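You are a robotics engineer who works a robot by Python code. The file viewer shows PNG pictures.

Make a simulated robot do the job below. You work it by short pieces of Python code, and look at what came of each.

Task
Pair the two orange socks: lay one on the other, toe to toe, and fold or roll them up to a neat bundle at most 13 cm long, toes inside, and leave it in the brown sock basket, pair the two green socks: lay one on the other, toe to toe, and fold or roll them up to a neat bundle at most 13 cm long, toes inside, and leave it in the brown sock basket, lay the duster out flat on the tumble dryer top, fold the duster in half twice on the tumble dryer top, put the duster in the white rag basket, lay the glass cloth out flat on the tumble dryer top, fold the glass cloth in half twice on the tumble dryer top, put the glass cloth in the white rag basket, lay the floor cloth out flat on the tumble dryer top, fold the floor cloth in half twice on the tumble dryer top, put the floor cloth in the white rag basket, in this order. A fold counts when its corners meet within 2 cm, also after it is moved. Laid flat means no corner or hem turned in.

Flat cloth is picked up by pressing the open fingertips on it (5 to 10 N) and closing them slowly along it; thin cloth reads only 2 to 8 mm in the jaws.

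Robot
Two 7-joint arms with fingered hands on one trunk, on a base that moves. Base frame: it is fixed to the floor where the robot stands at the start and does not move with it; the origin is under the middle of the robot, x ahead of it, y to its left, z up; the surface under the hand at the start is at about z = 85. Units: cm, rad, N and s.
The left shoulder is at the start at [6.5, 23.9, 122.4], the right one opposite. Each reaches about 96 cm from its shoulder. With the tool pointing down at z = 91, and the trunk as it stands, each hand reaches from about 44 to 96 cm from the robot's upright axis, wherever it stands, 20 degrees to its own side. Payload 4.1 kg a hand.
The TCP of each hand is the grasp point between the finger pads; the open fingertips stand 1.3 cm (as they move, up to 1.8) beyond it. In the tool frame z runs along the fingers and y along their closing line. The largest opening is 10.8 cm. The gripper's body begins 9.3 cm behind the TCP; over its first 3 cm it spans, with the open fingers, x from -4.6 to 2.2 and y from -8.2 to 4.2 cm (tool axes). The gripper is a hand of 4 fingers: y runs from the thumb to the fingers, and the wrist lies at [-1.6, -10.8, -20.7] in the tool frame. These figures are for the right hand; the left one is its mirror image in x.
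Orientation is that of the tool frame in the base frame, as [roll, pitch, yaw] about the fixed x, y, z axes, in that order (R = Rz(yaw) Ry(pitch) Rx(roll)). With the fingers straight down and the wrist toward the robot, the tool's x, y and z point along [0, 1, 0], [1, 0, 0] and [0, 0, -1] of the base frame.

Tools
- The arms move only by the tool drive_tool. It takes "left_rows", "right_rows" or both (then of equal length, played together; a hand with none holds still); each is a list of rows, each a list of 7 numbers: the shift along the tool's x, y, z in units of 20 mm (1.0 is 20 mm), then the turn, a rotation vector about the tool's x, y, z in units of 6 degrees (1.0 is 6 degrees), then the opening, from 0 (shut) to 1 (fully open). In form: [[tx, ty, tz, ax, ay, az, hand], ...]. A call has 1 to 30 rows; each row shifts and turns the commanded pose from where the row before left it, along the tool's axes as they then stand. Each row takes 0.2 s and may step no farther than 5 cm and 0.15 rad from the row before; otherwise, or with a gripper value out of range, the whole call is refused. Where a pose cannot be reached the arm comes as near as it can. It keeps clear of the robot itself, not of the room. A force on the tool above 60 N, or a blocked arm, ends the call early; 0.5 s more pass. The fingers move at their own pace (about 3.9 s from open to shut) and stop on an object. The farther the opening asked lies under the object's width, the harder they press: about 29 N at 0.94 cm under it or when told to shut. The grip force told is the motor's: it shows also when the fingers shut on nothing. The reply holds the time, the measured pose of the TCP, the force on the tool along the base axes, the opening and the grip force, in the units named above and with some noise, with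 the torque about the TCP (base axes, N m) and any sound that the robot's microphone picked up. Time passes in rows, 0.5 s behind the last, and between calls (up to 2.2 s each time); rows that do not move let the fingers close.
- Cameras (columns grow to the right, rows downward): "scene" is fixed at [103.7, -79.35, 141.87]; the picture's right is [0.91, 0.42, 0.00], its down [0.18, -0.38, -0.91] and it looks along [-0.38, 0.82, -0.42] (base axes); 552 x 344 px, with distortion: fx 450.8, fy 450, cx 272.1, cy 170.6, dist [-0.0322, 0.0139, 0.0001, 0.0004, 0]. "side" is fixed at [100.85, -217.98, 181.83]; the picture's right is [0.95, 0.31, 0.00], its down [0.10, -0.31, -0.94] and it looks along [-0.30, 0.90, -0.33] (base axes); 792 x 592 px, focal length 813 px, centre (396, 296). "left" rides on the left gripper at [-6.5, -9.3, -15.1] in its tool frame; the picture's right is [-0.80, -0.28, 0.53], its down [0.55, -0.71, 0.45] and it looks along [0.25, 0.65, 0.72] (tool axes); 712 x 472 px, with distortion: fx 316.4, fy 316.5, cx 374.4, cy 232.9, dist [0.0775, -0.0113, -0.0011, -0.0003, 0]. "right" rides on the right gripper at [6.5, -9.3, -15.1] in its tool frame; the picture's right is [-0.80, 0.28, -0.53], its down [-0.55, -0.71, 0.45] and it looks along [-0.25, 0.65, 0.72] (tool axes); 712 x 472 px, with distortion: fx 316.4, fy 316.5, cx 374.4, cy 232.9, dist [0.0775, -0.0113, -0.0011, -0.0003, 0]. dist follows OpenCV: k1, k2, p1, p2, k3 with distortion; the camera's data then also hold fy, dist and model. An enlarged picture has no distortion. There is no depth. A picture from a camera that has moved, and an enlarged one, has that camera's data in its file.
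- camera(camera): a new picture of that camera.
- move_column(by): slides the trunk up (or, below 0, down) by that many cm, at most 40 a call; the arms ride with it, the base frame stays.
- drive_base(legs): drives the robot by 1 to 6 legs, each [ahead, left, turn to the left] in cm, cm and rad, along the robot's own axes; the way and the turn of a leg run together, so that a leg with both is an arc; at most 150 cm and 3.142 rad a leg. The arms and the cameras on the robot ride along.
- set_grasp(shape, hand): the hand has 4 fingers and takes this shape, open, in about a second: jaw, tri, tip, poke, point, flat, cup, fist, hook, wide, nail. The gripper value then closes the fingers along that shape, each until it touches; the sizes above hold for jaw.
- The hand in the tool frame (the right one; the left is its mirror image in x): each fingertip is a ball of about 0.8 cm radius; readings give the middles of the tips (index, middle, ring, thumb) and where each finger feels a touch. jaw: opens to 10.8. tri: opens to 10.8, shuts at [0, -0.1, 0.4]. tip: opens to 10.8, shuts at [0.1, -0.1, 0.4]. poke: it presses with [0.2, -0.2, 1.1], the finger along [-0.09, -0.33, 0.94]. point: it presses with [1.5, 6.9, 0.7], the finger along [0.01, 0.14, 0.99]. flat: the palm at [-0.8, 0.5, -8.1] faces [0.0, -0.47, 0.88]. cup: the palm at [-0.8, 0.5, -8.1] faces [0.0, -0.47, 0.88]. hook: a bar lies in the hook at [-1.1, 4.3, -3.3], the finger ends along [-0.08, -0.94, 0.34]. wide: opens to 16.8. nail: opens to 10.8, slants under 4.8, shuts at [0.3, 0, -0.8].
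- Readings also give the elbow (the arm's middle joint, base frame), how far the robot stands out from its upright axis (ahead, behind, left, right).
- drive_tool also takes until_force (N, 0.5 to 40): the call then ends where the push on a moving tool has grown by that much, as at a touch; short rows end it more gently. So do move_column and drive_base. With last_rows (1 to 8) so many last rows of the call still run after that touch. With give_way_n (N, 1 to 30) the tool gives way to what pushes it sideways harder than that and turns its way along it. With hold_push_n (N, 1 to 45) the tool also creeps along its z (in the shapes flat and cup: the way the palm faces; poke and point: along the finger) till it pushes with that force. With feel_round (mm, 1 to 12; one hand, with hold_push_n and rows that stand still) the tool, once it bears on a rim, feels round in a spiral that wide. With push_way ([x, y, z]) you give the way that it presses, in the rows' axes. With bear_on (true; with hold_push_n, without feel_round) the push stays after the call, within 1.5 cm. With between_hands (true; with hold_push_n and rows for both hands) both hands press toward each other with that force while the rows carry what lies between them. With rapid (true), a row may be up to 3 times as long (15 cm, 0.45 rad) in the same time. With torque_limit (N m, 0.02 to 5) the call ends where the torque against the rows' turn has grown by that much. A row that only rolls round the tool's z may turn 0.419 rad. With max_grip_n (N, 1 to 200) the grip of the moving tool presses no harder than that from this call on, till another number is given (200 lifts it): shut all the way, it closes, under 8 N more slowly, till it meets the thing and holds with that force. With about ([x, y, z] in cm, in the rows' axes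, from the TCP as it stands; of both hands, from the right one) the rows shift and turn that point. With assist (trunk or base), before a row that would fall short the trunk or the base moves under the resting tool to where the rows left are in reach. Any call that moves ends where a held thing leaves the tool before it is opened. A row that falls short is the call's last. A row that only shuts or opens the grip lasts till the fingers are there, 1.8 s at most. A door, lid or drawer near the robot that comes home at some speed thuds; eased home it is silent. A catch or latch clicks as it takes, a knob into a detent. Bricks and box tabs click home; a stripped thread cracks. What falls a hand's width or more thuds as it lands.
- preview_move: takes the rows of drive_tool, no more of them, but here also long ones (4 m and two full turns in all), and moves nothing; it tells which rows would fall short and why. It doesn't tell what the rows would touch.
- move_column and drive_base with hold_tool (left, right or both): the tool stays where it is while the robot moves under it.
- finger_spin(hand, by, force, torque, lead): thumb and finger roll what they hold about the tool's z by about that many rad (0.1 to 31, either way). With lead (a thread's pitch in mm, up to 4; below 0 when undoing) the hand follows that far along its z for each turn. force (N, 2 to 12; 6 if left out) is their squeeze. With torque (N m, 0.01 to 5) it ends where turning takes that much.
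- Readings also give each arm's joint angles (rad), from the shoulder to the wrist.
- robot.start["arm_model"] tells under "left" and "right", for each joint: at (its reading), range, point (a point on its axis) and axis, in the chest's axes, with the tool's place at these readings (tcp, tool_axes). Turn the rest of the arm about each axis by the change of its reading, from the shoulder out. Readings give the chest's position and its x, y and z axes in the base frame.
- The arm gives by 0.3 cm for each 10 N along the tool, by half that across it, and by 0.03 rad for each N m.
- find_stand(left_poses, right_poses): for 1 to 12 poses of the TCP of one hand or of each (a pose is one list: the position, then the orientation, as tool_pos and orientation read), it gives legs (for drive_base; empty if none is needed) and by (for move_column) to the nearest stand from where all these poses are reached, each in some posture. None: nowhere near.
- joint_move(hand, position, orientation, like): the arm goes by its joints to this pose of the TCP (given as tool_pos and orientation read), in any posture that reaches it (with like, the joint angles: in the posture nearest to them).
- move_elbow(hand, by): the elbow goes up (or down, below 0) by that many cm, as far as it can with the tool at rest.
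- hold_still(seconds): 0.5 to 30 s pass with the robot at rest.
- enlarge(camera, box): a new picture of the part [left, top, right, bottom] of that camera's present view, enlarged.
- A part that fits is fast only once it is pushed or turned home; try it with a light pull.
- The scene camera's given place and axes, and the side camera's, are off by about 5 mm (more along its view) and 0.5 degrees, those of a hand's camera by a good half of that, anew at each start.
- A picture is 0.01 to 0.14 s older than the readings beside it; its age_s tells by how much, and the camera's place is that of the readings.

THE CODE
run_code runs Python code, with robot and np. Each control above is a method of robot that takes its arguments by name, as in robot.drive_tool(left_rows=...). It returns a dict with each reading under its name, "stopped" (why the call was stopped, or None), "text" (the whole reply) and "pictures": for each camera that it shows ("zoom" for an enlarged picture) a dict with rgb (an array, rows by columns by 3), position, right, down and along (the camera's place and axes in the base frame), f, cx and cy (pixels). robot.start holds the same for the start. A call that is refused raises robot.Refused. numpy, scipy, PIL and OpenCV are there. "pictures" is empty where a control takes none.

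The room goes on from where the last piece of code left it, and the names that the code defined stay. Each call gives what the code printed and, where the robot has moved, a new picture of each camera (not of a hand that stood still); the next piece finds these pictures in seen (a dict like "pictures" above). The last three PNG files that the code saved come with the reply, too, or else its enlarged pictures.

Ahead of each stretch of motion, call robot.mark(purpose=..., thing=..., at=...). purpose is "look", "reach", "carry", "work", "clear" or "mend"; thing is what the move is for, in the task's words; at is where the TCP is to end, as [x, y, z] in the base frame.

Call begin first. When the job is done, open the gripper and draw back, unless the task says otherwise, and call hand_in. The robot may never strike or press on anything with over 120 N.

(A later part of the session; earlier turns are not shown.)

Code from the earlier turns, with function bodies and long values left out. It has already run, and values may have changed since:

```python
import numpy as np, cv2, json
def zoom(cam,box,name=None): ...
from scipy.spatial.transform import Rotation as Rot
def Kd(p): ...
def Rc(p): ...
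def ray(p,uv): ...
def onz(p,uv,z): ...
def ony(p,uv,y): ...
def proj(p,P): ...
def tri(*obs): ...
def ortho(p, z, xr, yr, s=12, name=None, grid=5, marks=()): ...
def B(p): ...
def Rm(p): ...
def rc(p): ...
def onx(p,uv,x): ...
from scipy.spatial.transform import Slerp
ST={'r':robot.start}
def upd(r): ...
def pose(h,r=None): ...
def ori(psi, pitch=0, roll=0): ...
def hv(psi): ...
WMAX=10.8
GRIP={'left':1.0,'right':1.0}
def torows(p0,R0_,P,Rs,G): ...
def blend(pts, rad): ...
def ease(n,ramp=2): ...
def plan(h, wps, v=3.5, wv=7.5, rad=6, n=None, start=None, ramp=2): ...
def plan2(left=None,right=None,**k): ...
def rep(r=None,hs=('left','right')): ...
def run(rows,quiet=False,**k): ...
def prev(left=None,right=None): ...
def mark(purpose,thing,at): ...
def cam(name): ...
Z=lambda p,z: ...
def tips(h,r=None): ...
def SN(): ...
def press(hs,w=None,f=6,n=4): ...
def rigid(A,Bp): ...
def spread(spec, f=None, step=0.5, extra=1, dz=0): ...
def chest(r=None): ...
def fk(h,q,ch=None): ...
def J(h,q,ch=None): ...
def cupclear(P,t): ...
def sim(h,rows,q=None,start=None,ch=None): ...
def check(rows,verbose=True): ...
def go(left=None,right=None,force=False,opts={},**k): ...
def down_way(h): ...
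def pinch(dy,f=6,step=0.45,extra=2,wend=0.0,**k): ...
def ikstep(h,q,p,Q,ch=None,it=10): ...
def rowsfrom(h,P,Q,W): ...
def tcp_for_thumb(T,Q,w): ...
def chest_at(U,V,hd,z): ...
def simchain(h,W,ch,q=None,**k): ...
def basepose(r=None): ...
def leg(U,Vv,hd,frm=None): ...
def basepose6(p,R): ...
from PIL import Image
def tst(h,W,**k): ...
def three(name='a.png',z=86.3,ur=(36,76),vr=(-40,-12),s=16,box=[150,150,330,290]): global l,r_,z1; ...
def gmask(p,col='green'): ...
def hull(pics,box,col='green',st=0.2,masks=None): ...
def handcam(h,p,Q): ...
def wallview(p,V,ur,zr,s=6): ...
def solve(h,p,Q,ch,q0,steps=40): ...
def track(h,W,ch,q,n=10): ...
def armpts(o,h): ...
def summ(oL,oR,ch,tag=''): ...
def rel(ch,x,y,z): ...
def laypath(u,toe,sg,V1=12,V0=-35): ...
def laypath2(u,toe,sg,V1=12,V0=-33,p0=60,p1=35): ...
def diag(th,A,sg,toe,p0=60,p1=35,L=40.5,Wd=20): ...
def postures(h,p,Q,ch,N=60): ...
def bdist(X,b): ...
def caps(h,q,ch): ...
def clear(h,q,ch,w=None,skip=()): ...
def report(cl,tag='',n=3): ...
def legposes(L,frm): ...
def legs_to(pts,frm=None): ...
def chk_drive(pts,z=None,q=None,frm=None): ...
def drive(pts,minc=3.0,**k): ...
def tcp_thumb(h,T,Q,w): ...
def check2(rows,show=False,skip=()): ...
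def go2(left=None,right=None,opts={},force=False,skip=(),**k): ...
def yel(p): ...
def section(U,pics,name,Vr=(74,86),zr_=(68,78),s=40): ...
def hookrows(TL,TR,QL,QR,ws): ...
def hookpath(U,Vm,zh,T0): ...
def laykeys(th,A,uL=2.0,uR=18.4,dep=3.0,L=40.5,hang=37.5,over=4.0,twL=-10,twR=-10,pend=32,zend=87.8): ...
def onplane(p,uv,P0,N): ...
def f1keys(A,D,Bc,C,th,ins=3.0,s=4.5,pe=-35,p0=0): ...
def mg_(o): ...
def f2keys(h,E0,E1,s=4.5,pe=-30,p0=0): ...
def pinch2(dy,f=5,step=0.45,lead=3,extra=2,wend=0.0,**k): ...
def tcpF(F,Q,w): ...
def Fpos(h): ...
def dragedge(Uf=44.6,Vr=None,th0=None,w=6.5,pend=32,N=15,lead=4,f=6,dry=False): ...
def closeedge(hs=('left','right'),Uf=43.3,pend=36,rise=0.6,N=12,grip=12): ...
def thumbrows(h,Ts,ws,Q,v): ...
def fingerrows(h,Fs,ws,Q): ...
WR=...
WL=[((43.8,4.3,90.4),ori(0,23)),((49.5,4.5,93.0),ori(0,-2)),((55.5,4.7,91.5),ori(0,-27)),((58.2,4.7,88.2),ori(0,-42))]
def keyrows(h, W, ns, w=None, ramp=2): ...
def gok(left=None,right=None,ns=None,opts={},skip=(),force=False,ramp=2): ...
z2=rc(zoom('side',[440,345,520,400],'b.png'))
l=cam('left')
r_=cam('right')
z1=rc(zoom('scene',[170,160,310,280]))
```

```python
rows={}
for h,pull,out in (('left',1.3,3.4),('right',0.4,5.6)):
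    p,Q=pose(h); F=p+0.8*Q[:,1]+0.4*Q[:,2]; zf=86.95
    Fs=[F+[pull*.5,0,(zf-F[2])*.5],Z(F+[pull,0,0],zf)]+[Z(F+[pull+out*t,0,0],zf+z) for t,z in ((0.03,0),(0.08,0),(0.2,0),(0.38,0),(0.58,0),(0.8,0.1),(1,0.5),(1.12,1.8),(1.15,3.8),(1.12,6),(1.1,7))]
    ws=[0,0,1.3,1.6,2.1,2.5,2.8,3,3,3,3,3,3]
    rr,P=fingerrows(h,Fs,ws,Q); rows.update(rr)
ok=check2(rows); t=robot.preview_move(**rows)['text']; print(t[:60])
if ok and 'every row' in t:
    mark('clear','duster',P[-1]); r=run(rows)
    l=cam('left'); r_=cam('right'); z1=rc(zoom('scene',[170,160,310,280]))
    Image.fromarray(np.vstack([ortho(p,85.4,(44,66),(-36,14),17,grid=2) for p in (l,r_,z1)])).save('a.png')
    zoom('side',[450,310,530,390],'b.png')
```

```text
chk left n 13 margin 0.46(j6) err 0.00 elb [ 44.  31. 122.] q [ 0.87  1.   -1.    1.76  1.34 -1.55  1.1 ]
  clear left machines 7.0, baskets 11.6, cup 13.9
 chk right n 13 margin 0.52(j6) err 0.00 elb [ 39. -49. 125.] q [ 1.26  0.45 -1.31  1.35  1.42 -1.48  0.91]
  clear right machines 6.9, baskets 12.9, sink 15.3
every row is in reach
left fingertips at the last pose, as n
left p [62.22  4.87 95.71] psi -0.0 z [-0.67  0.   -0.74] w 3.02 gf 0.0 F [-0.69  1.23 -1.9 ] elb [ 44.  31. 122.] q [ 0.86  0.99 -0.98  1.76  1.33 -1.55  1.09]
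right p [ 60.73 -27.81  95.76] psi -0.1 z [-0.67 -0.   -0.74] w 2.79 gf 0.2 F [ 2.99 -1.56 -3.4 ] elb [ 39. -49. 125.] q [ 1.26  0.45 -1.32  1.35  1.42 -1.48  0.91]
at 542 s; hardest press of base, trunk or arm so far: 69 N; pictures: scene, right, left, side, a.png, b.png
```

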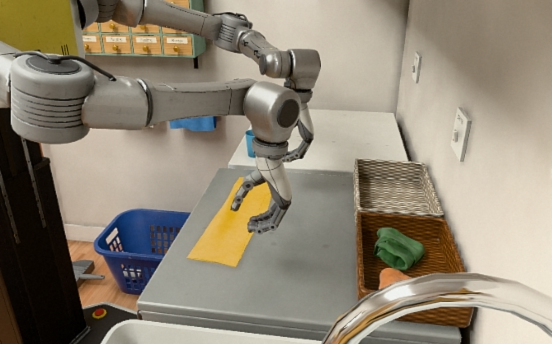

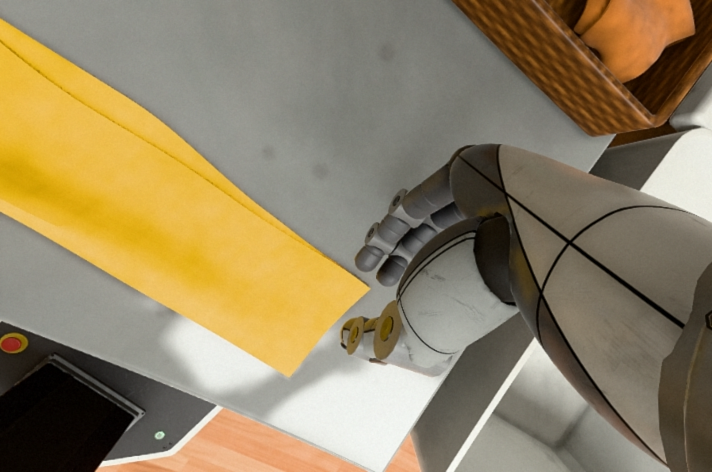

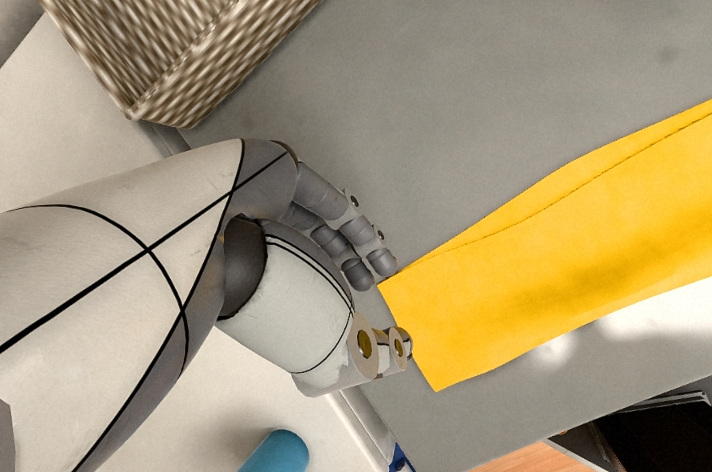

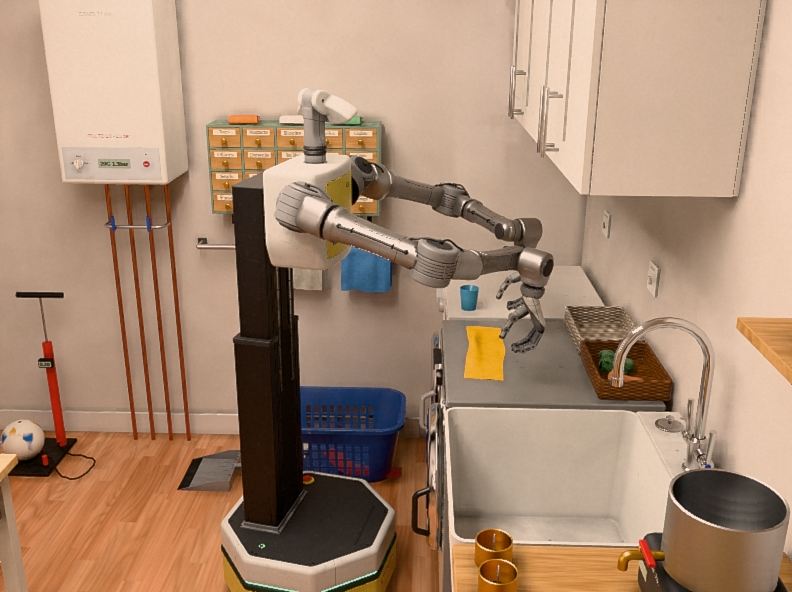

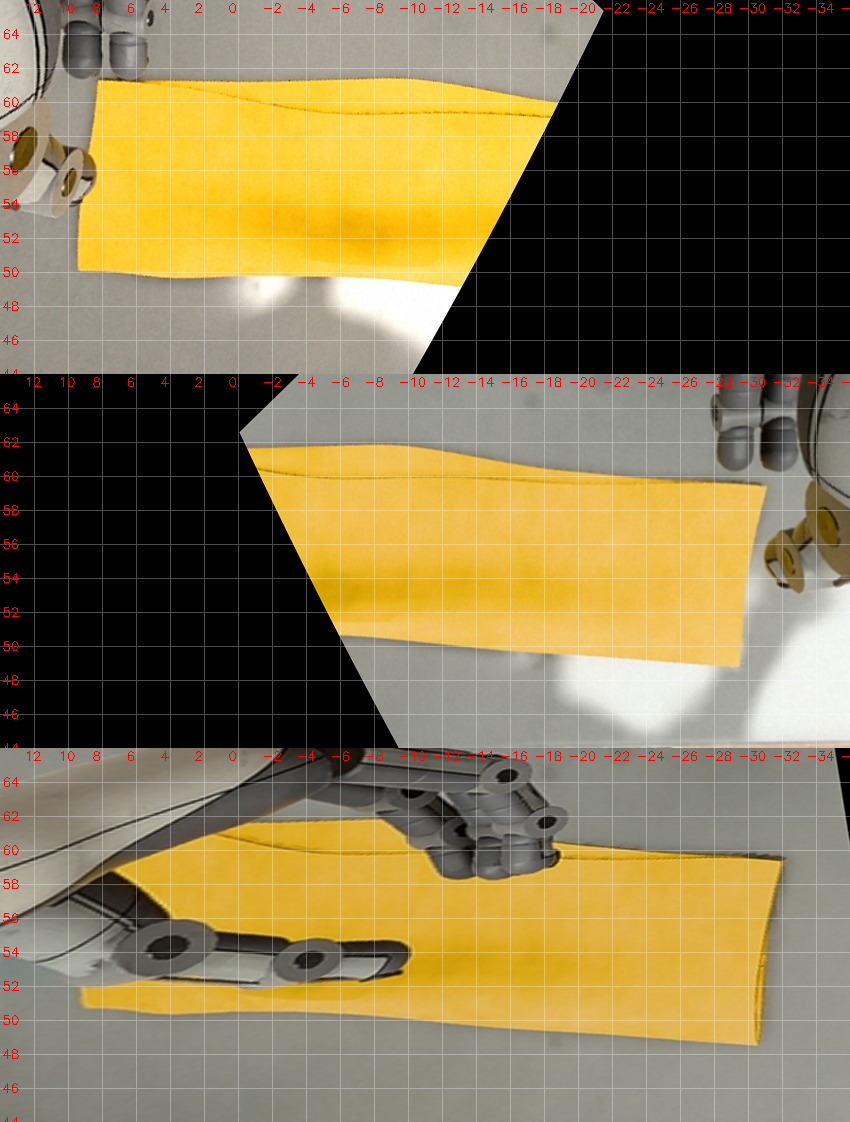

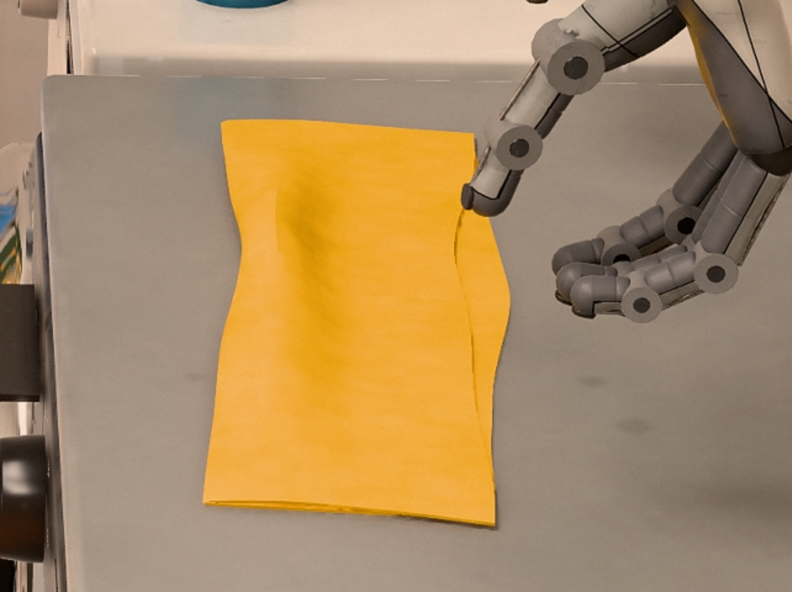

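```python
ch=chest(); qL=np.array(ST['r']['left_joint angles']); qR=np.array(ST['r']['right_joint angles'])
M=np.array([55.2,-10.65,85.]); ps=87.7
def mkeys(M,ps,Uend,sg=1,hang=15.7):
    u=hv(ps); e=lambda s,z,U: np.array([U,M[1]-u[1]*s,z]); p2=90*sg
    return [(Z(M,92),ori(ps,1)),(Z(M,86.5),ori(ps,1)),(Z(M,85+hang+2),ori(ps,12)),(e(1,85+hang,Uend),ori(p2,18)),(e(5,85+hang-3,Uend),ori(p2,24)),(e(13,92.5,Uend),ori(p2,34)),(e(19,87.8,Uend),ori(p2,40)),(e(25,90,Uend),ori(p2,38))]
for Uend in (50.5,55):
    W=mkeys(M,ps,Uend); o=track('right',W,ch,qR,n=8); print('R',Uend,'%.1f %.2f j%d'%mg_(o),[x[1][3].round(0) for x in o[7::8]]); report([clear('right',x[0],ch,w=3) for x in o],'R',4)
    qR2=o[-1][0]
for h,q,v in (('left',qL,-21),('left',qL,-4),('right',qR2,-21)):
    W=[((47,v,90),ori(0,0)),((41.3,v,84),ori(0,33)),((42.7,v,83.3),ori(0,55)),((42.6,v,86.5),ori(0,42))]
    o=track(h,W,ch,q,n=8); print(h,v,'%.1f %.2f j%d'%mg_(o),[x[1][3].round(0) for x in o[7::8]])
    for st,z in (((0,-10.6,-12.5),132.8),((0,-10.6,-12.5),120),((4.5,-10.6,-12.5),125)):
        c2=chest_at(st[0]+.6,st[1],st[2],z); W2=[((60,-5,102),ori(0,45)),((96,0.5,98),ori(0,45)),((89,0.5,88.7),ori(0,16)),((88,0.5,96),ori(0,16))]
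        o2=track(h,W2,c2,o[-1][0],n=8); print('   basket',st,z,'%.1f %.2f j%d'%mg_(o2))
```

```text
R 50.5 0.0 0.57 j4 [array([ 37., -49., 118.]), array([ 36., -48., 115.]), array([ 36., -53., 121.]), array([ 33., -57., 118.]), array([ 29., -59., 115.]), array([ 23., -61., 111.]), array([ 21., -60., 108.]), array([ 20., -62., 111.])]
  clear R sink 1.7, machines 5.4, panel 8.5, tap 13.5
R 55 0.0 0.61 j6 [array([ 37., -49., 118.]), array([ 36., -48., 115.]), array([ 36., -53., 121.]), array([ 34., -54., 118.]), array([ 31., -57., 115.]), array([ 26., -58., 111.]), array([ 25., -57., 109.]), array([ 24., -60., 111.])]
  clear R sink 1.7, machines 5.4, panel 9.8, tap 10.8
left -21 0.0 0.00 j6 [array([ 43.,  14., 109.]), array([ 35.,  10., 101.]), array([31.,  9., 99.]), array([ 33.,  11., 100.])]
   basket (0, -10.6, -12.5) 132.8 0.0 0.03 j6
   basket (0, -10.6, -12.5) 120 0.0 0.00 j6
   basket (4.5, -10.6, -12.5) 125 0.0 0.00 j6
left -4 0.0 0.13 j6 [array([ 36.,  31., 110.]), array([ 29.,  29., 103.]), array([ 28.,  26., 101.]), array([ 29.,  29., 103.])]
   basket (0, -10.6, -12.5) 132.8 0.0 0.20 j6
   basket (0, -10.6, -12.5) 120 0.0 0.13 j4
   basket (4.5, -10.6, -12.5) 125 0.0 0.13 j6
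right -21 0.0 0.39 j4 [array([ 21., -52., 103.]), array([  9., -53.,  99.]), array([ 10., -52.,  99.]), array([  9., -53.,  99.])]
   basket (0, -10.6, -12.5) 132.8 46.0 0.00 j2
   basket (0, -10.6, -12.5) 120 20.1 0.00 j2
   basket (4.5, -10.6, -12.5) 125 12.3 0.00 j2
at 542 s; hardest press of base, trunk or arm so far: 69 N; pictures: none, as the robot has not moved
```

```python
M=np.array([55.3,-10.7,85.]); ps=87.7
WR=[((58,-19,95.5),ori(45,-18),7.0),(Z(M,91.5),ori(ps,0),9.2),(Z(M,87.3),ori(ps,1),9.2)]
WL=[((61,13,99),ori(0,-30),4.5),((60,22,102),ori(0,-18),6),((59.5,25,103),ori(0,-14),6.5)]
mark('reach','duster',WR[-1][0])
r=gok(WL,WR,[8,8,4]); print(tips('right'))
r_=cam('right'); ortho(r_,85.5,(44,66),(-34,14),17,'a.png',grid=2,marks=tips('right'));
```

```text
chk left n 22 margin 0.31(j4) err 0.00 elb [ 27.  46. 136.] q [ 0.42  1.67 -0.79  2.2   1.04 -0.97  1.12]
  clear left cup 8.4, cupboard 14.8, baskets 15.0
 chk right n 22 margin 0.54(j6) err 0.00 elb [ 36. -49. 117.] q [ 1.09  0.39 -1.41  1.59  1.41 -0.76 -0.46]
  clear right machines 8.5, panel 15.8, baskets 16.2
  step 1.4 cm 6.4 deg
left p [ 59.41  25.02 103.02] psi 0.3 z [-0.24 -0.   -0.97] w 6.36 gf 0.1 F [ 0.43 -0.33  0.4 ] elb [ 27.  46. 136.] q [ 0.43  1.67 -0.8   2.2   1.04 -0.98  1.12]
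right p [ 55.31 -10.74  87.25] psi 87.6 z [ 0.    0.01 -1.  ] w 9.06 gf 0.0 F [-0.05 -0.19 -0.4 ] elb [ 36. -49. 117.] q [ 1.08  0.39 -1.41  1.58  1.41 -0.77 -0.46]
[[ 54.67  -5.28  86.93]
 [ 56.54  -5.34  86.95]
 [ 58.35  -5.45  87.4 ]
 [ 55.69 -16.11  86.97]]
at 547 s; hardest press of base, trunk or arm so far: 69 N; pictures: scene, right, left, side, a.png
```

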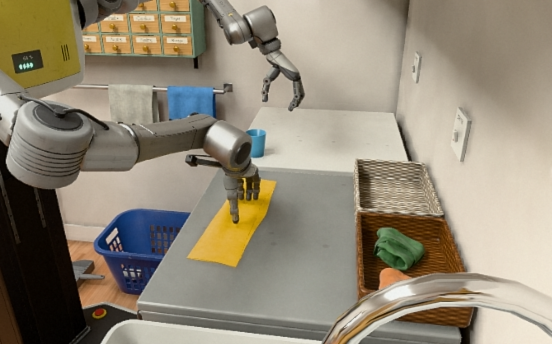

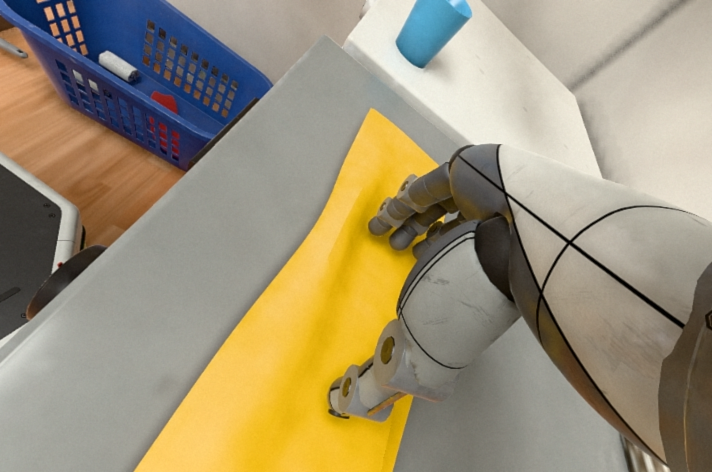

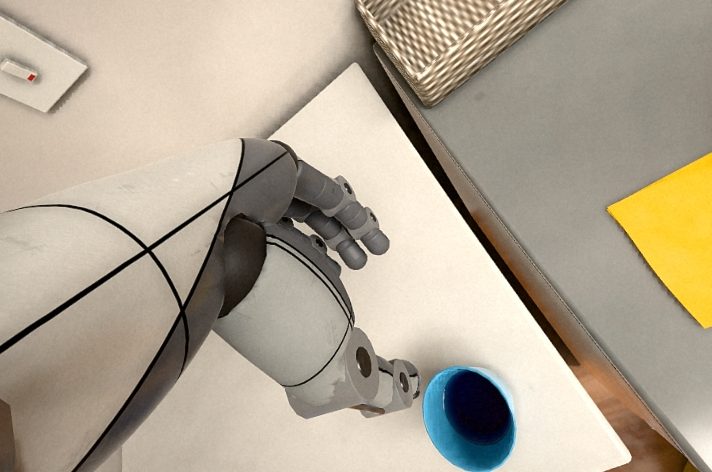

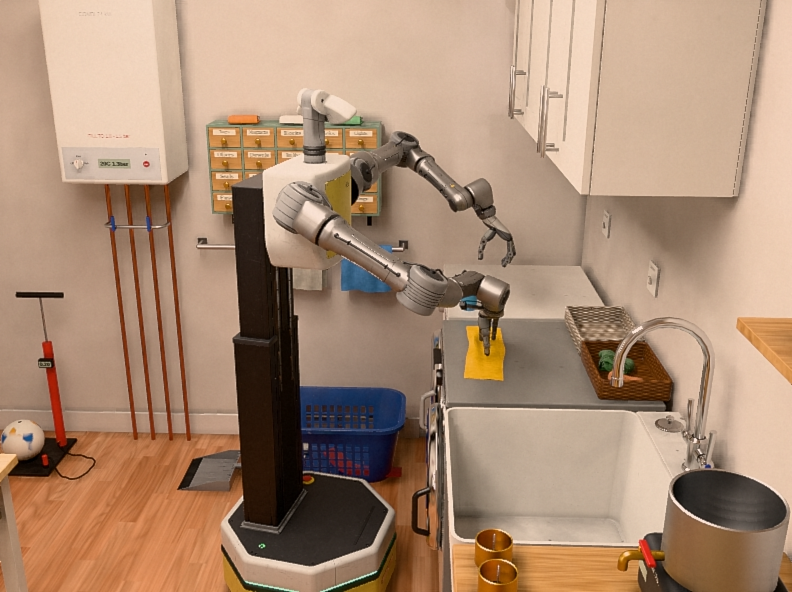

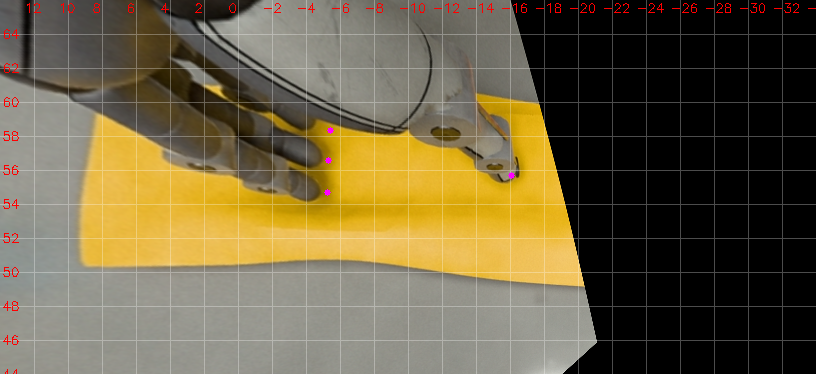

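```python
mark('work','duster',Z(M,86.5))
r=pinch2({'right':0.0},f=7,step=0.42,lead=5,extra=3,max_grip_n=15); print(tips('right'))
zoom('side',[450,320,530,390],'b.png'); zoom('scene',[180,165,300,275],'a.png');
```

```text
right p [ 55.29 -10.61  86.51] psi 87.7 z [ 0.    0.02 -1.  ] w 1.83 gf 15.4 F [ 1.01 -0.49  6.7 ] elb [ 36. -48. 117.] q [ 1.07  0.38 -1.41  1.57  1.41 -0.76 -0.48]
[[ 54.4   -8.98  86.31]
 [ 56.37  -9.02  86.15]
 [ 58.1   -9.27  86.45]
 [ 55.13 -11.66  86.38]]
at 556 s; hardest press of base, trunk or arm so far: 69 N; pictures: scene, right, side, b.png, a.png
```

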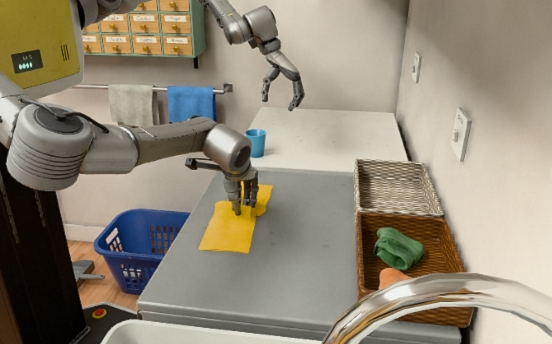

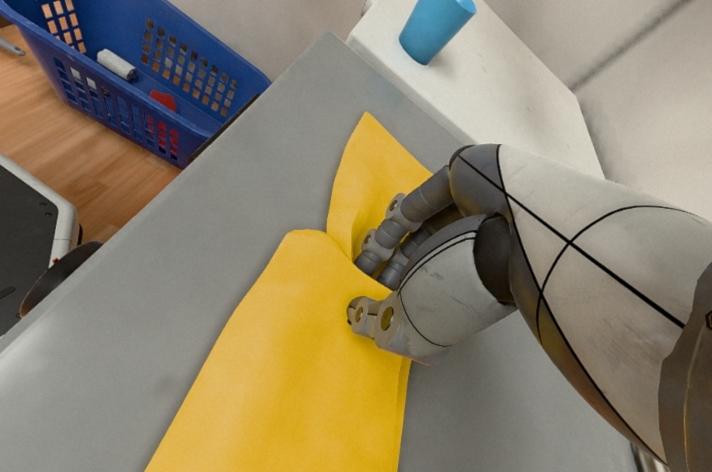

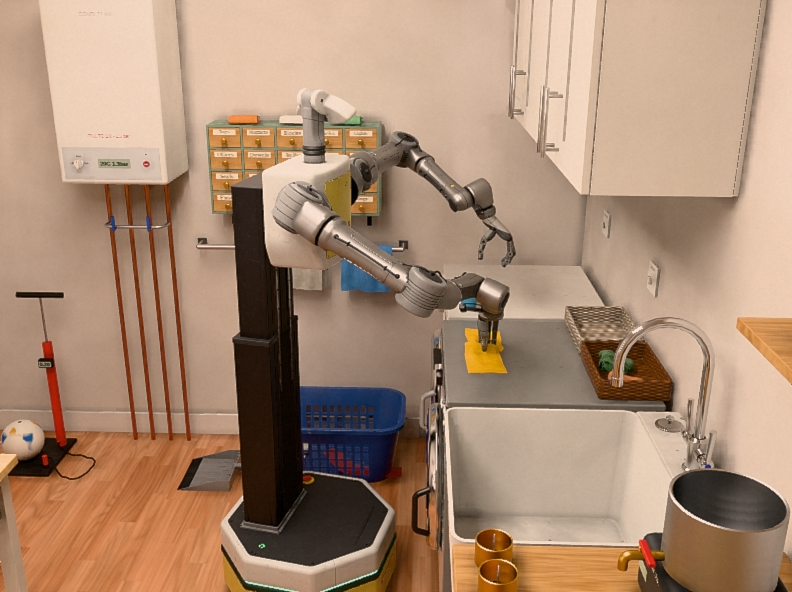

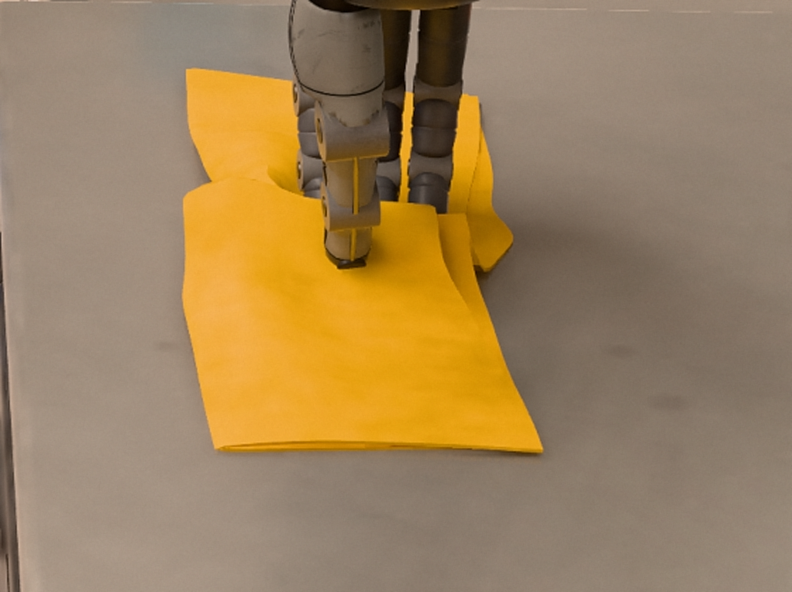

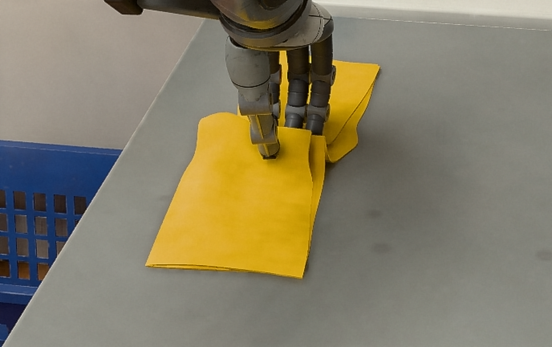

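```python
r_=cam('right'); l=cam('left'); z1=rc(zoom('scene',[180,165,300,275]))
Image.fromarray(np.vstack([ortho(p,85.4,(44,66),(-34,14),17,grid=2,marks=tips('right')) for p in (l,r_,z1)])).save('a.png')
zoom('right',[270,170,450,340],'b.png'); zoom('scene',[210,180,280,230],'c.png');
```

```text
at 556 s; hardest press of base, trunk or arm so far: 69 N; pictures: a.png, b.png, c.png
```

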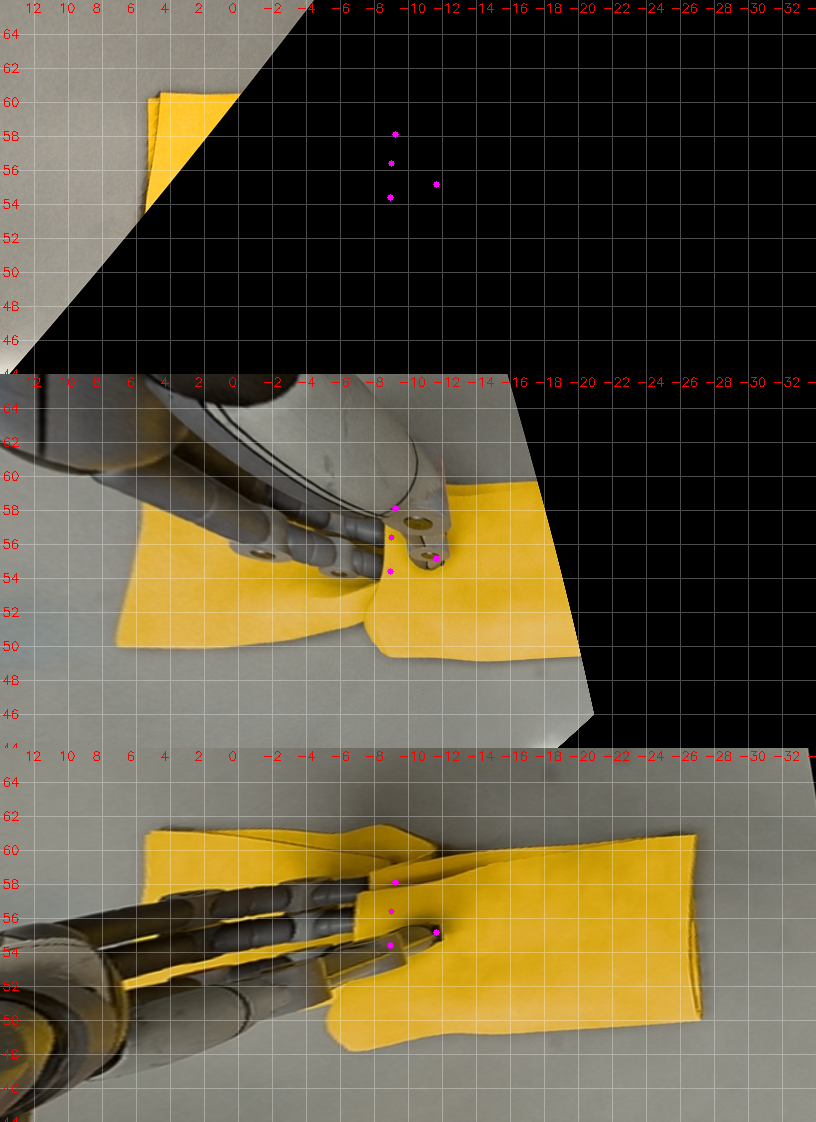

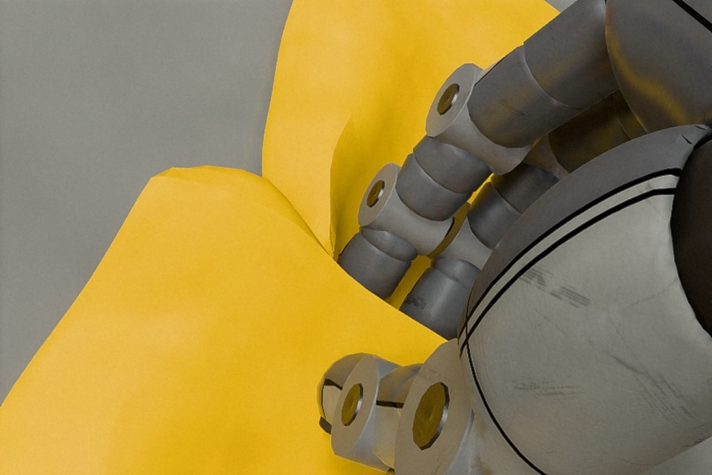

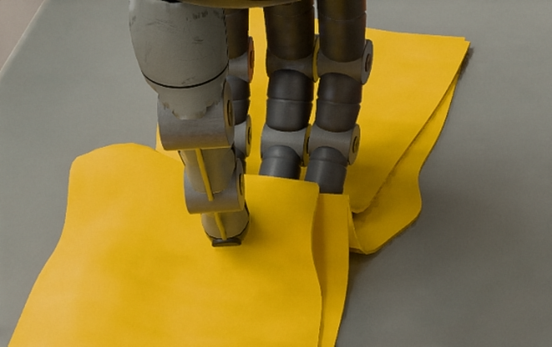

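```python
mark('mend','duster',Z(M,86.5))
GRIP['right']=1.8/WMAX
r=spread({'right':(10.6,0.0)},f=4,step=0.55,extra=1); print(tips('right'))
zoom('side',[450,320,530,390],'b.png'); zoom('scene',[180,165,300,275],'a.png');
```

```text
right p [ 55.31 -10.66  86.3 ] psi 87.7 z [ 0.    0.02 -1.  ] w 10.79 gf 0.7 F [ 1.87 -0.73  3.  ] elb [ 36. -48. 117.] q [ 1.07  0.38 -1.41  1.56  1.41 -0.76 -0.48]
[[ 54.75  -4.54  85.94]
 [ 56.52  -4.29  86.01]
 [ 58.28  -4.64  86.32]
 [ 55.84 -16.93  86.02]]
at 561 s; hardest press of base, trunk or arm so far: 69 N; pictures: scene, right, side, b.png, a.png
```

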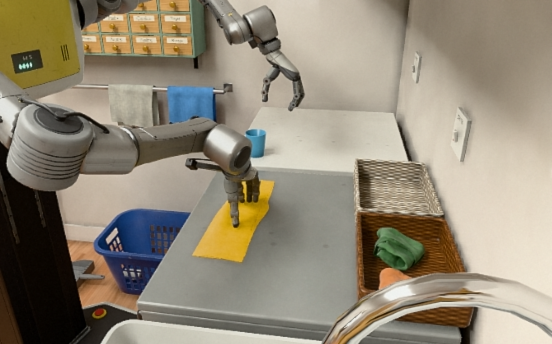

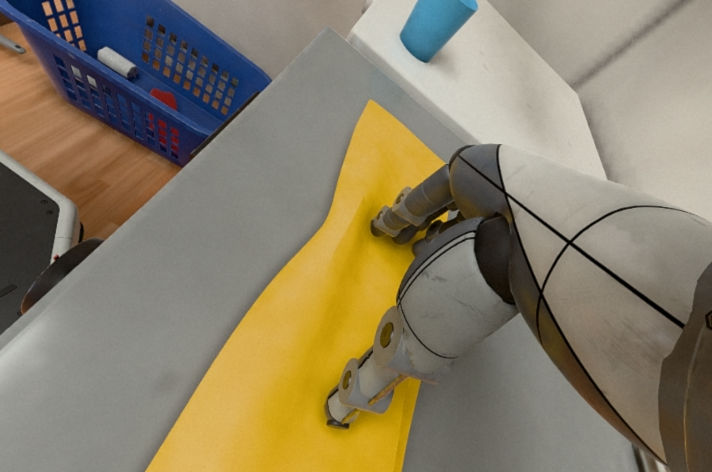

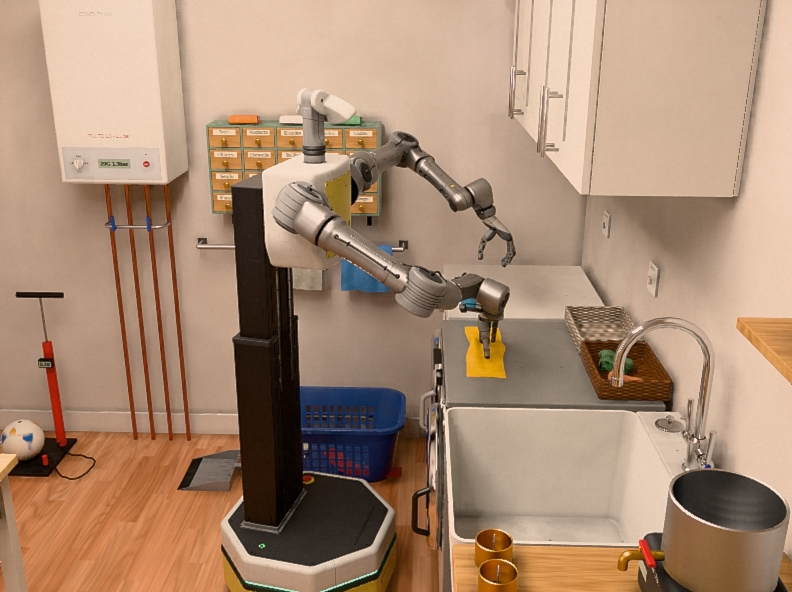

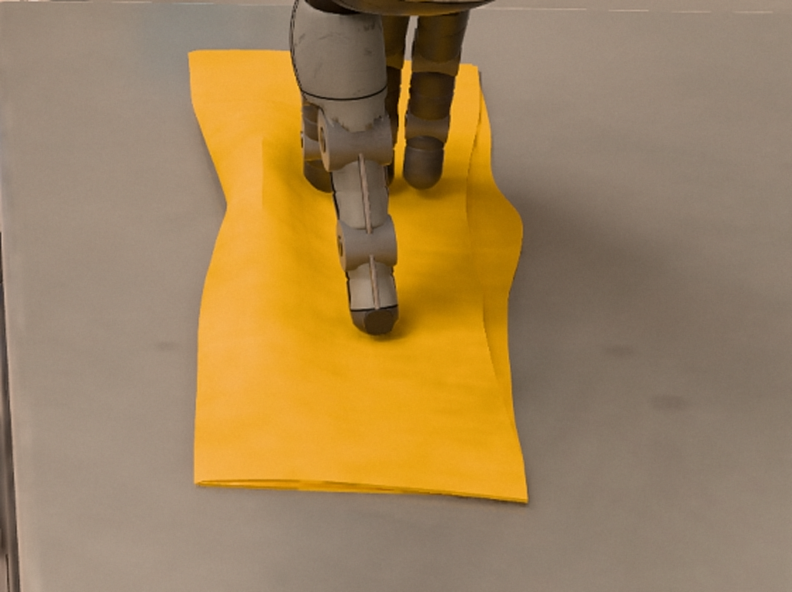

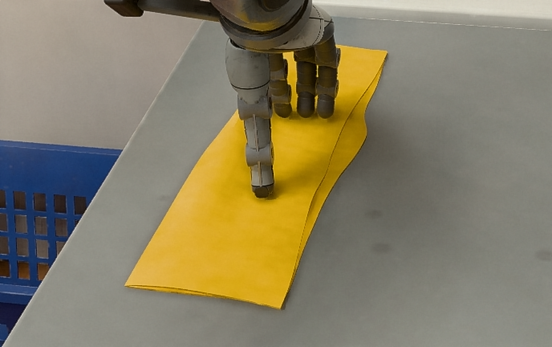

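```python
r_=cam('right'); l=cam('left'); z1=rc(zoom('scene',[180,165,300,275]))
Image.fromarray(np.vstack([ortho(p,85.4,(44,66),(-34,14),17,grid=2,marks=tips('right')) for p in (l,r_,z1)])).save('a.png')
ch=chest(); qL=np.array(ST['r']['left_joint angles']); qR=np.array(ST['r']['right_joint angles'])
for dirn,V0,pb in ((-45,7,5),(-35,7,7),(-25,7,9),(-35,2,7)):
    u=hv(dirn); E=np.array([40.0,V0,85]); Mc=E+19.5*u
    W=[(Z(Mc,86.3),ori(180+dirn,1)),(Z(Mc,93),ori(180+dirn,1)),((62,-36,100),ori(60,0))]
    o=track('right',W,ch,qR,n=8); print(dirn,V0,'R %.1f %.2f j%d'%mg_(o),o[7][0],o[7][1][3].round(0))
    P0=E+3.3*u; Ef=E+(39-pb)*u
    W=[(Z(P0-1*u,92),ori(dirn,25)),(Z(P0-1.5*u,84),ori(dirn,38)),(Z(P0,83.3),ori(dirn,55)),(Z(P0,86.5),ori(dirn,42)),(Z(P0-pb*u*.8,92),ori(dirn,35)),(Z(Ef-19.5*u,101),ori(dirn,0)),(Z(Ef-3.5*u,88.3),ori(dirn,-40)),(Z(Ef+1.5*u,89),ori(dirn,-40)),(Z(Ef+2*u,96),ori(dirn,-35))]
    o=track('left',W,ch,qL,n=8); print('   L %.1f %.2f j%d'%mg_(o),['%.1f %.2f j%d'%mg_(o[i:i+8]) for i in range(0,72,8)]); report([clear('left',x[0],ch,w=3) for x in o[7:]],'L',4)
```

```text
-45 7 R 0.0 0.46 j2 [ 1.19  0.06 -1.33  1.05  1.86 -1.29 -1.52] [ 39. -36. 118.]
   L 0.0 0.00 j4 ['0.0 0.13 j4', '0.0 0.32 j4', '0.0 0.57 j1', '0.0 0.58 j1', '0.0 0.38 j4', '0.0 0.00 j4', '0.0 0.10 j4', '0.0 0.72 j6', '0.0 0.70 j6']
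  clear L panel 1.9, machines 2.3, doors 8.4, baskets 9.3
-35 7 R 0.0 0.15 j2 [ 1.29 -0.25 -1.25  0.45  1.86 -1.5  -1.92] [ 38. -23. 120.]
   L 0.0 0.00 j4 ['0.0 0.11 j4', '0.0 0.29 j4', '0.0 0.43 j2', '0.0 0.45 j2', '0.0 0.37 j4', '0.0 0.00 j4', '0.0 0.09 j4', '0.0 0.59 j3', '0.0 0.65 j3']
  clear L panel 2.3, machines 3.0, cupboard 6.6, baskets 6.8
-25 7 R 9.6 0.00 j2 [ 1.17 -0.23 -1.05  0.71  1.54 -1.63 -1.85] [ 37. -25. 117.]
   L 0.1 0.00 j3 ['0.0 0.08 j4', '0.0 0.25 j4', '0.0 0.34 j7', '0.0 0.38 j7', '0.0 0.31 j4', '0.1 0.00 j3', '0.0 0.00 j3', '0.0 0.27 j3', '0.0 0.32 j3']
  clear L panel 2.6, machines 3.6, cupboard 5.0, baskets 5.6
-35 2 R 0.0 0.37 j2 [ 1.23 -0.03 -1.3   0.8   1.89 -1.46 -1.81] [ 39. -32. 119.]
   L 0.9 0.00 j5 ['0.0 0.07 j4', '0.0 0.25 j4', '0.0 0.23 j7', '0.0 0.26 j7', '0.0 0.33 j4', '0.0 0.02 j7', '0.9 0.00 j5', '0.1 0.00 j5', '0.6 0.00 j5']
  clear L panel 2.3, machines 3.0, baskets 6.8, doors 8.4
at 562 s; hardest press of base, trunk or arm so far: 69 N; pictures: a.png
```

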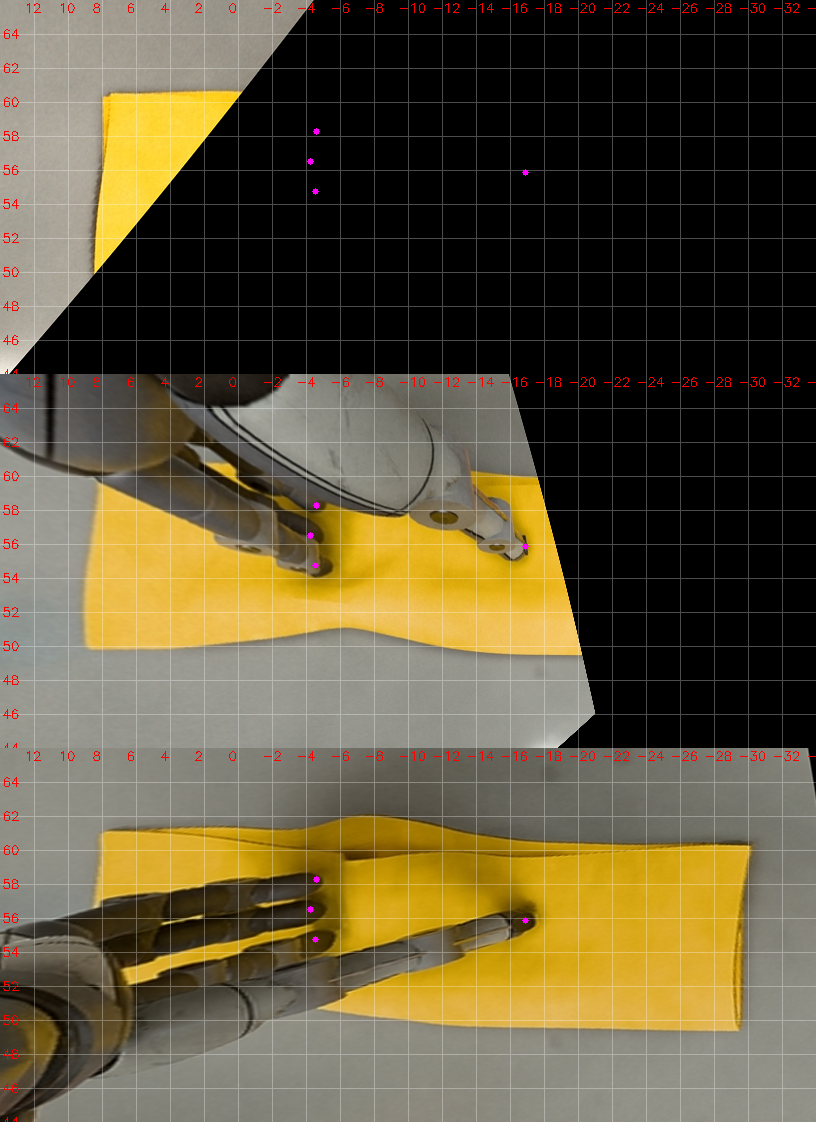

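```python
def fakecam(h,p,Q):
    c=cam(h); p0,Q0=pose(h); o=dict(c)
    o['position']=np.array(p)+Q@(Q0.T@(c['position']-p0))
    for k in ('right','down','along'): o[k]=Q@(Q0.T@c[k])
    return o
L1=fakecam('left',(40.93,4.14,84.03),ori(0,32)); L2=fakecam('left',(42.47,4.14,86.42),ori(-0.3,36))
R1=fakecam('right',(41.12,-27.81,84.0),ori(-0.2,32.6)); R2=fakecam('right',(42.6,-27.35,86.55),ori(-0.3,42)); R3=fakecam('right',(47.03,-26.86,89.98),ori(-19.4,0))
print('handle back corner',onx(L1,(527,332),42.6),tri((L1,(527,332)),(L2,(568,383))))
print('handle outer top corner',tri((L1,(547,361)),(L2,(594,425))),' lip',tri((L1,(563,385)),(L2,(611,453))))
print('handle left end',onx(L1,(365,425),42.6))
print('power',tri((R1,(318,370)),(R2,(294,443))),'start',onx(R1,(429,429),42.2))
print('knob red top',tri((R1,(83,213)),(R2,(19,282))),'knob base top',onx(R1,(100,186),42.6),'knob right',onx(R1,(146,232),42.6),'face left',onx(R1,(10,238),40.6))
print('panel top',onx(R1,(200,180),42.7))
```

```text
handle back corner [42.6  -1.53 75.52] (array([41.93, -1.69, 76.19]), [0.14, 0.14])
handle outer top corner (array([38.85, -1.7 , 76.84]), [0.04, 0.04])  lip (array([39.13, -1.59, 74.62]), [0.01, 0.01])
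handle left end [42.6  12.34 74.79]
power (array([ 40.09, -27.78,  78.69]), [0.09, 0.09]) start [ 42.2  -38.53  77.02]
knob red top (array([ 35.31, -16.28,  84.23]), [0.07, 0.07]) knob base top [ 42.6  -12.98  80.78] knob right [ 42.6  -15.72  79.65] face left [ 40.6  -11.85  77.41]
panel top [ 42.7  -16.63  83.92]
at 562 s; hardest press of base, trunk or arm so far: 69 N; pictures: none, as the robot has not moved
```

```python
pR,QR=pose('right'); dirn=-35; u=hv(dirn); E=np.array([39.8,6.0,85]); 
tgt=Z(E+18.9*u+0.3*hv(dirn+90),pR[2]); N=17; ts=ease(N,3)
P=[pR+(tgt-pR)*t for t in ts]; Qs=[Rot.from_euler('z',56*t,degrees=True).as_matrix()@QR for t in ts]
rows=rowsfrom('right',[pR]*2+P,[QR]*2+Qs,[10.6]*(N+2))
ok=check2(rows); t=robot.preview_move(**rows)['text']; print(t[:60])
if ok and 'every row' in t:
    mark('work','duster',tgt); r=run(rows,hold_push_n=5)
    zoom('side',[420,305,550,390],'b.png'); zoom('scene',[175,155,315,255],'a.png');
```

```text
chk right n 19 margin 0.29(j2) err 0.00 elb [ 39. -29. 119.] q [ 1.24 -0.11 -1.28  0.74  1.87 -1.43 -1.76]
  clear right machines 7.5, panel 15.0, doors 15.2
every row is in reach
right fingertips at the last pose, as 
right p [55.61 -4.58 86.34] psi 143.5 z [-0.01  0.01 -1.  ] w 10.23 gf 0.5 F [ 0.95 -4.42  3.6 ] elb [ 39. -29. 119.] q [ 1.23 -0.12 -1.25  0.74  1.83 -1.45 -1.75]
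at 566 s; hardest press of base, trunk or arm so far: 69 N; pictures: scene, right, side, b.png, a.png
```

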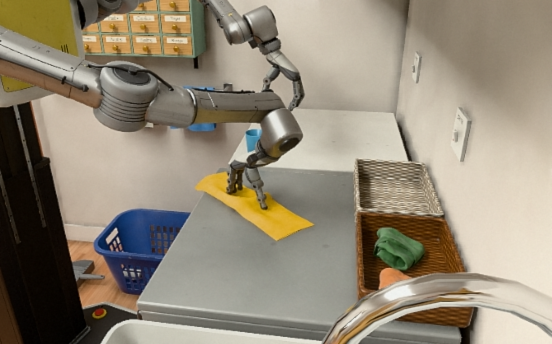

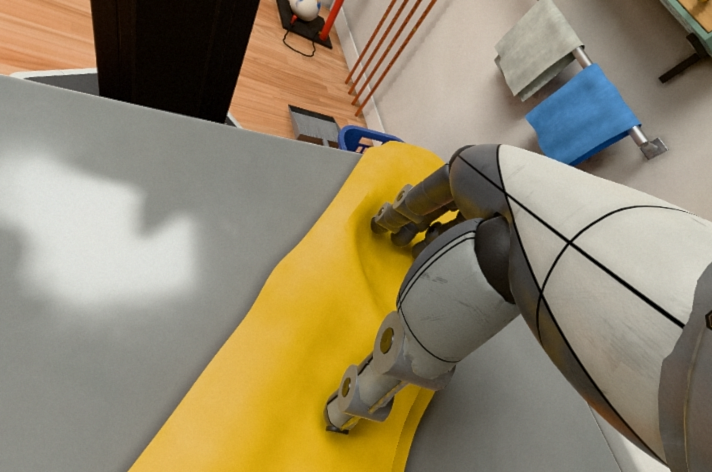

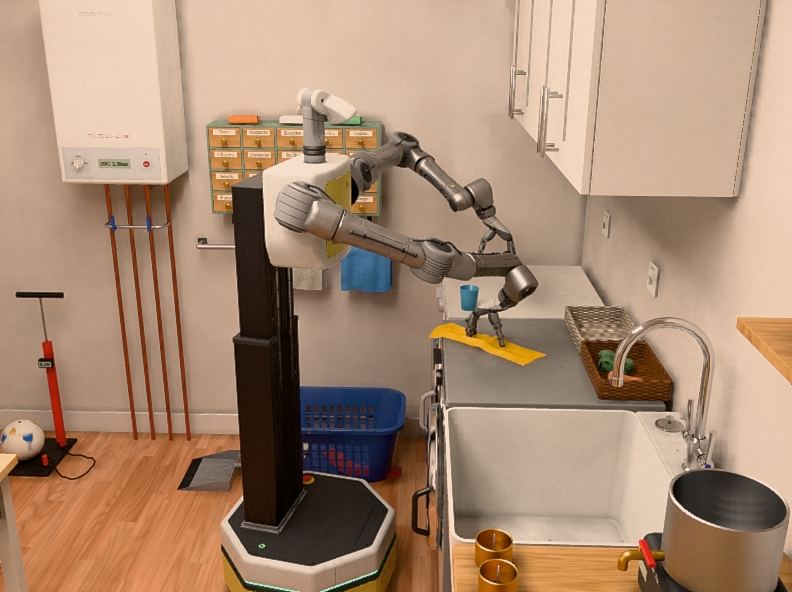

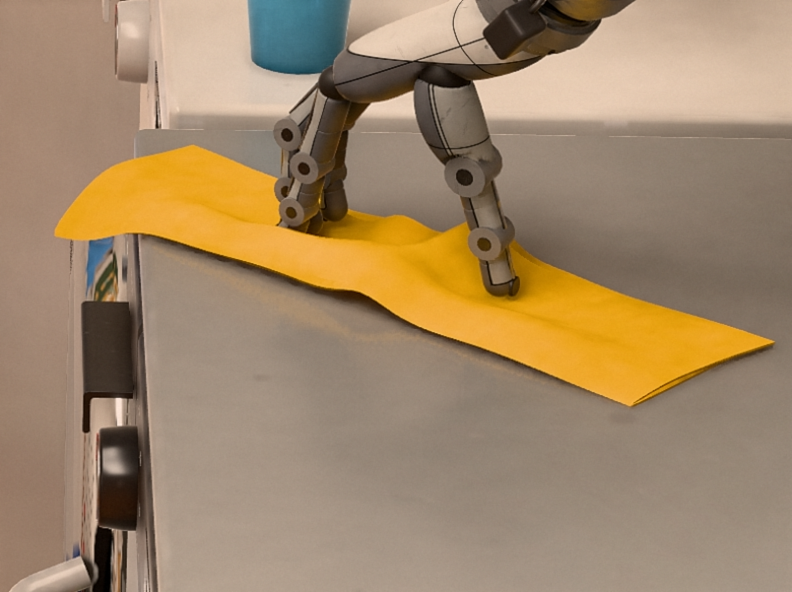

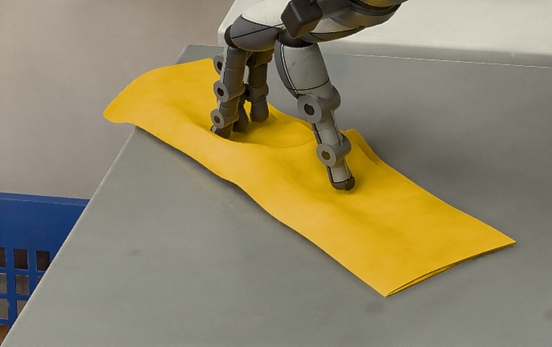

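```python
pR,QR=pose('right')
WR=[(Z(pR,91.5),QR,10.6),((58,-19,98),ori(110,0),9),((59,-30,100),ori(75,0),8),((59,-34,100),ori(58,0),7.5)]
WL=[((57,23,102.5),ori(-6,-10),6.5),((48,16,100),ori(-22,8),6.5),((40.5,8.5,92),ori(-33,28),6.5),((38.6,7.0,86.8),ori(-35,36),6.5)]
mark('reach','duster',WL[-1][0])
r=gok(WL,WR,[3,7,6,4]); print(tips('left'))
if r:
    l=cam('left'); z1=rc(zoom('scene',[175,155,315,255],'a.png')); z2=rc(zoom('side',[400,305,480,365],'b.png'))
```

```text
chk left n 22 margin 0.04(j4) err 0.00 elb [  7.  44. 114.] q [-0.5   1.03 -0.59  2.01 -1.87 -0.39  2.48]
  clear left cup 7.3, machines 9.0, panel 9.2
 chk right n 22 margin 0.29(j2) err 0.00 elb [ 27. -65. 126.] q [ 1.07  0.93 -1.21  1.9   1.37 -0.81 -0.09]
  clear right machines 8.2, sink 14.2, doors 15.9
  step 2.7 cm 5.8 deg
left p [38.53  7.15 86.77] psi -35.3 z [ 0.48 -0.34 -0.81] w 6.37 gf 0.0 F [-1.78 -0.44  0.8 ] elb [  7.  45. 115.] q [-0.48  1.06 -0.62  2.   -1.86 -0.41  2.49]
right p [ 58.98 -34.14  99.76] psi 58.1 z [-0.01  0.   -1.  ] w 7.52 gf 0.1 F [ 0.02 -0.32 -2.7 ] elb [ 29. -65. 132.] q [ 1.27  0.96 -1.5   1.89  1.46 -0.61 -0.05]
[[40.9   4.37 88.81]
 [41.94  5.87 88.84]
 [42.78  7.56 89.11]
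 [36.29  9.23 84.11]]
at 571 s; hardest press of base, trunk or arm so far: 69 N; pictures: scene, right, left, side, a.png, b.png
```

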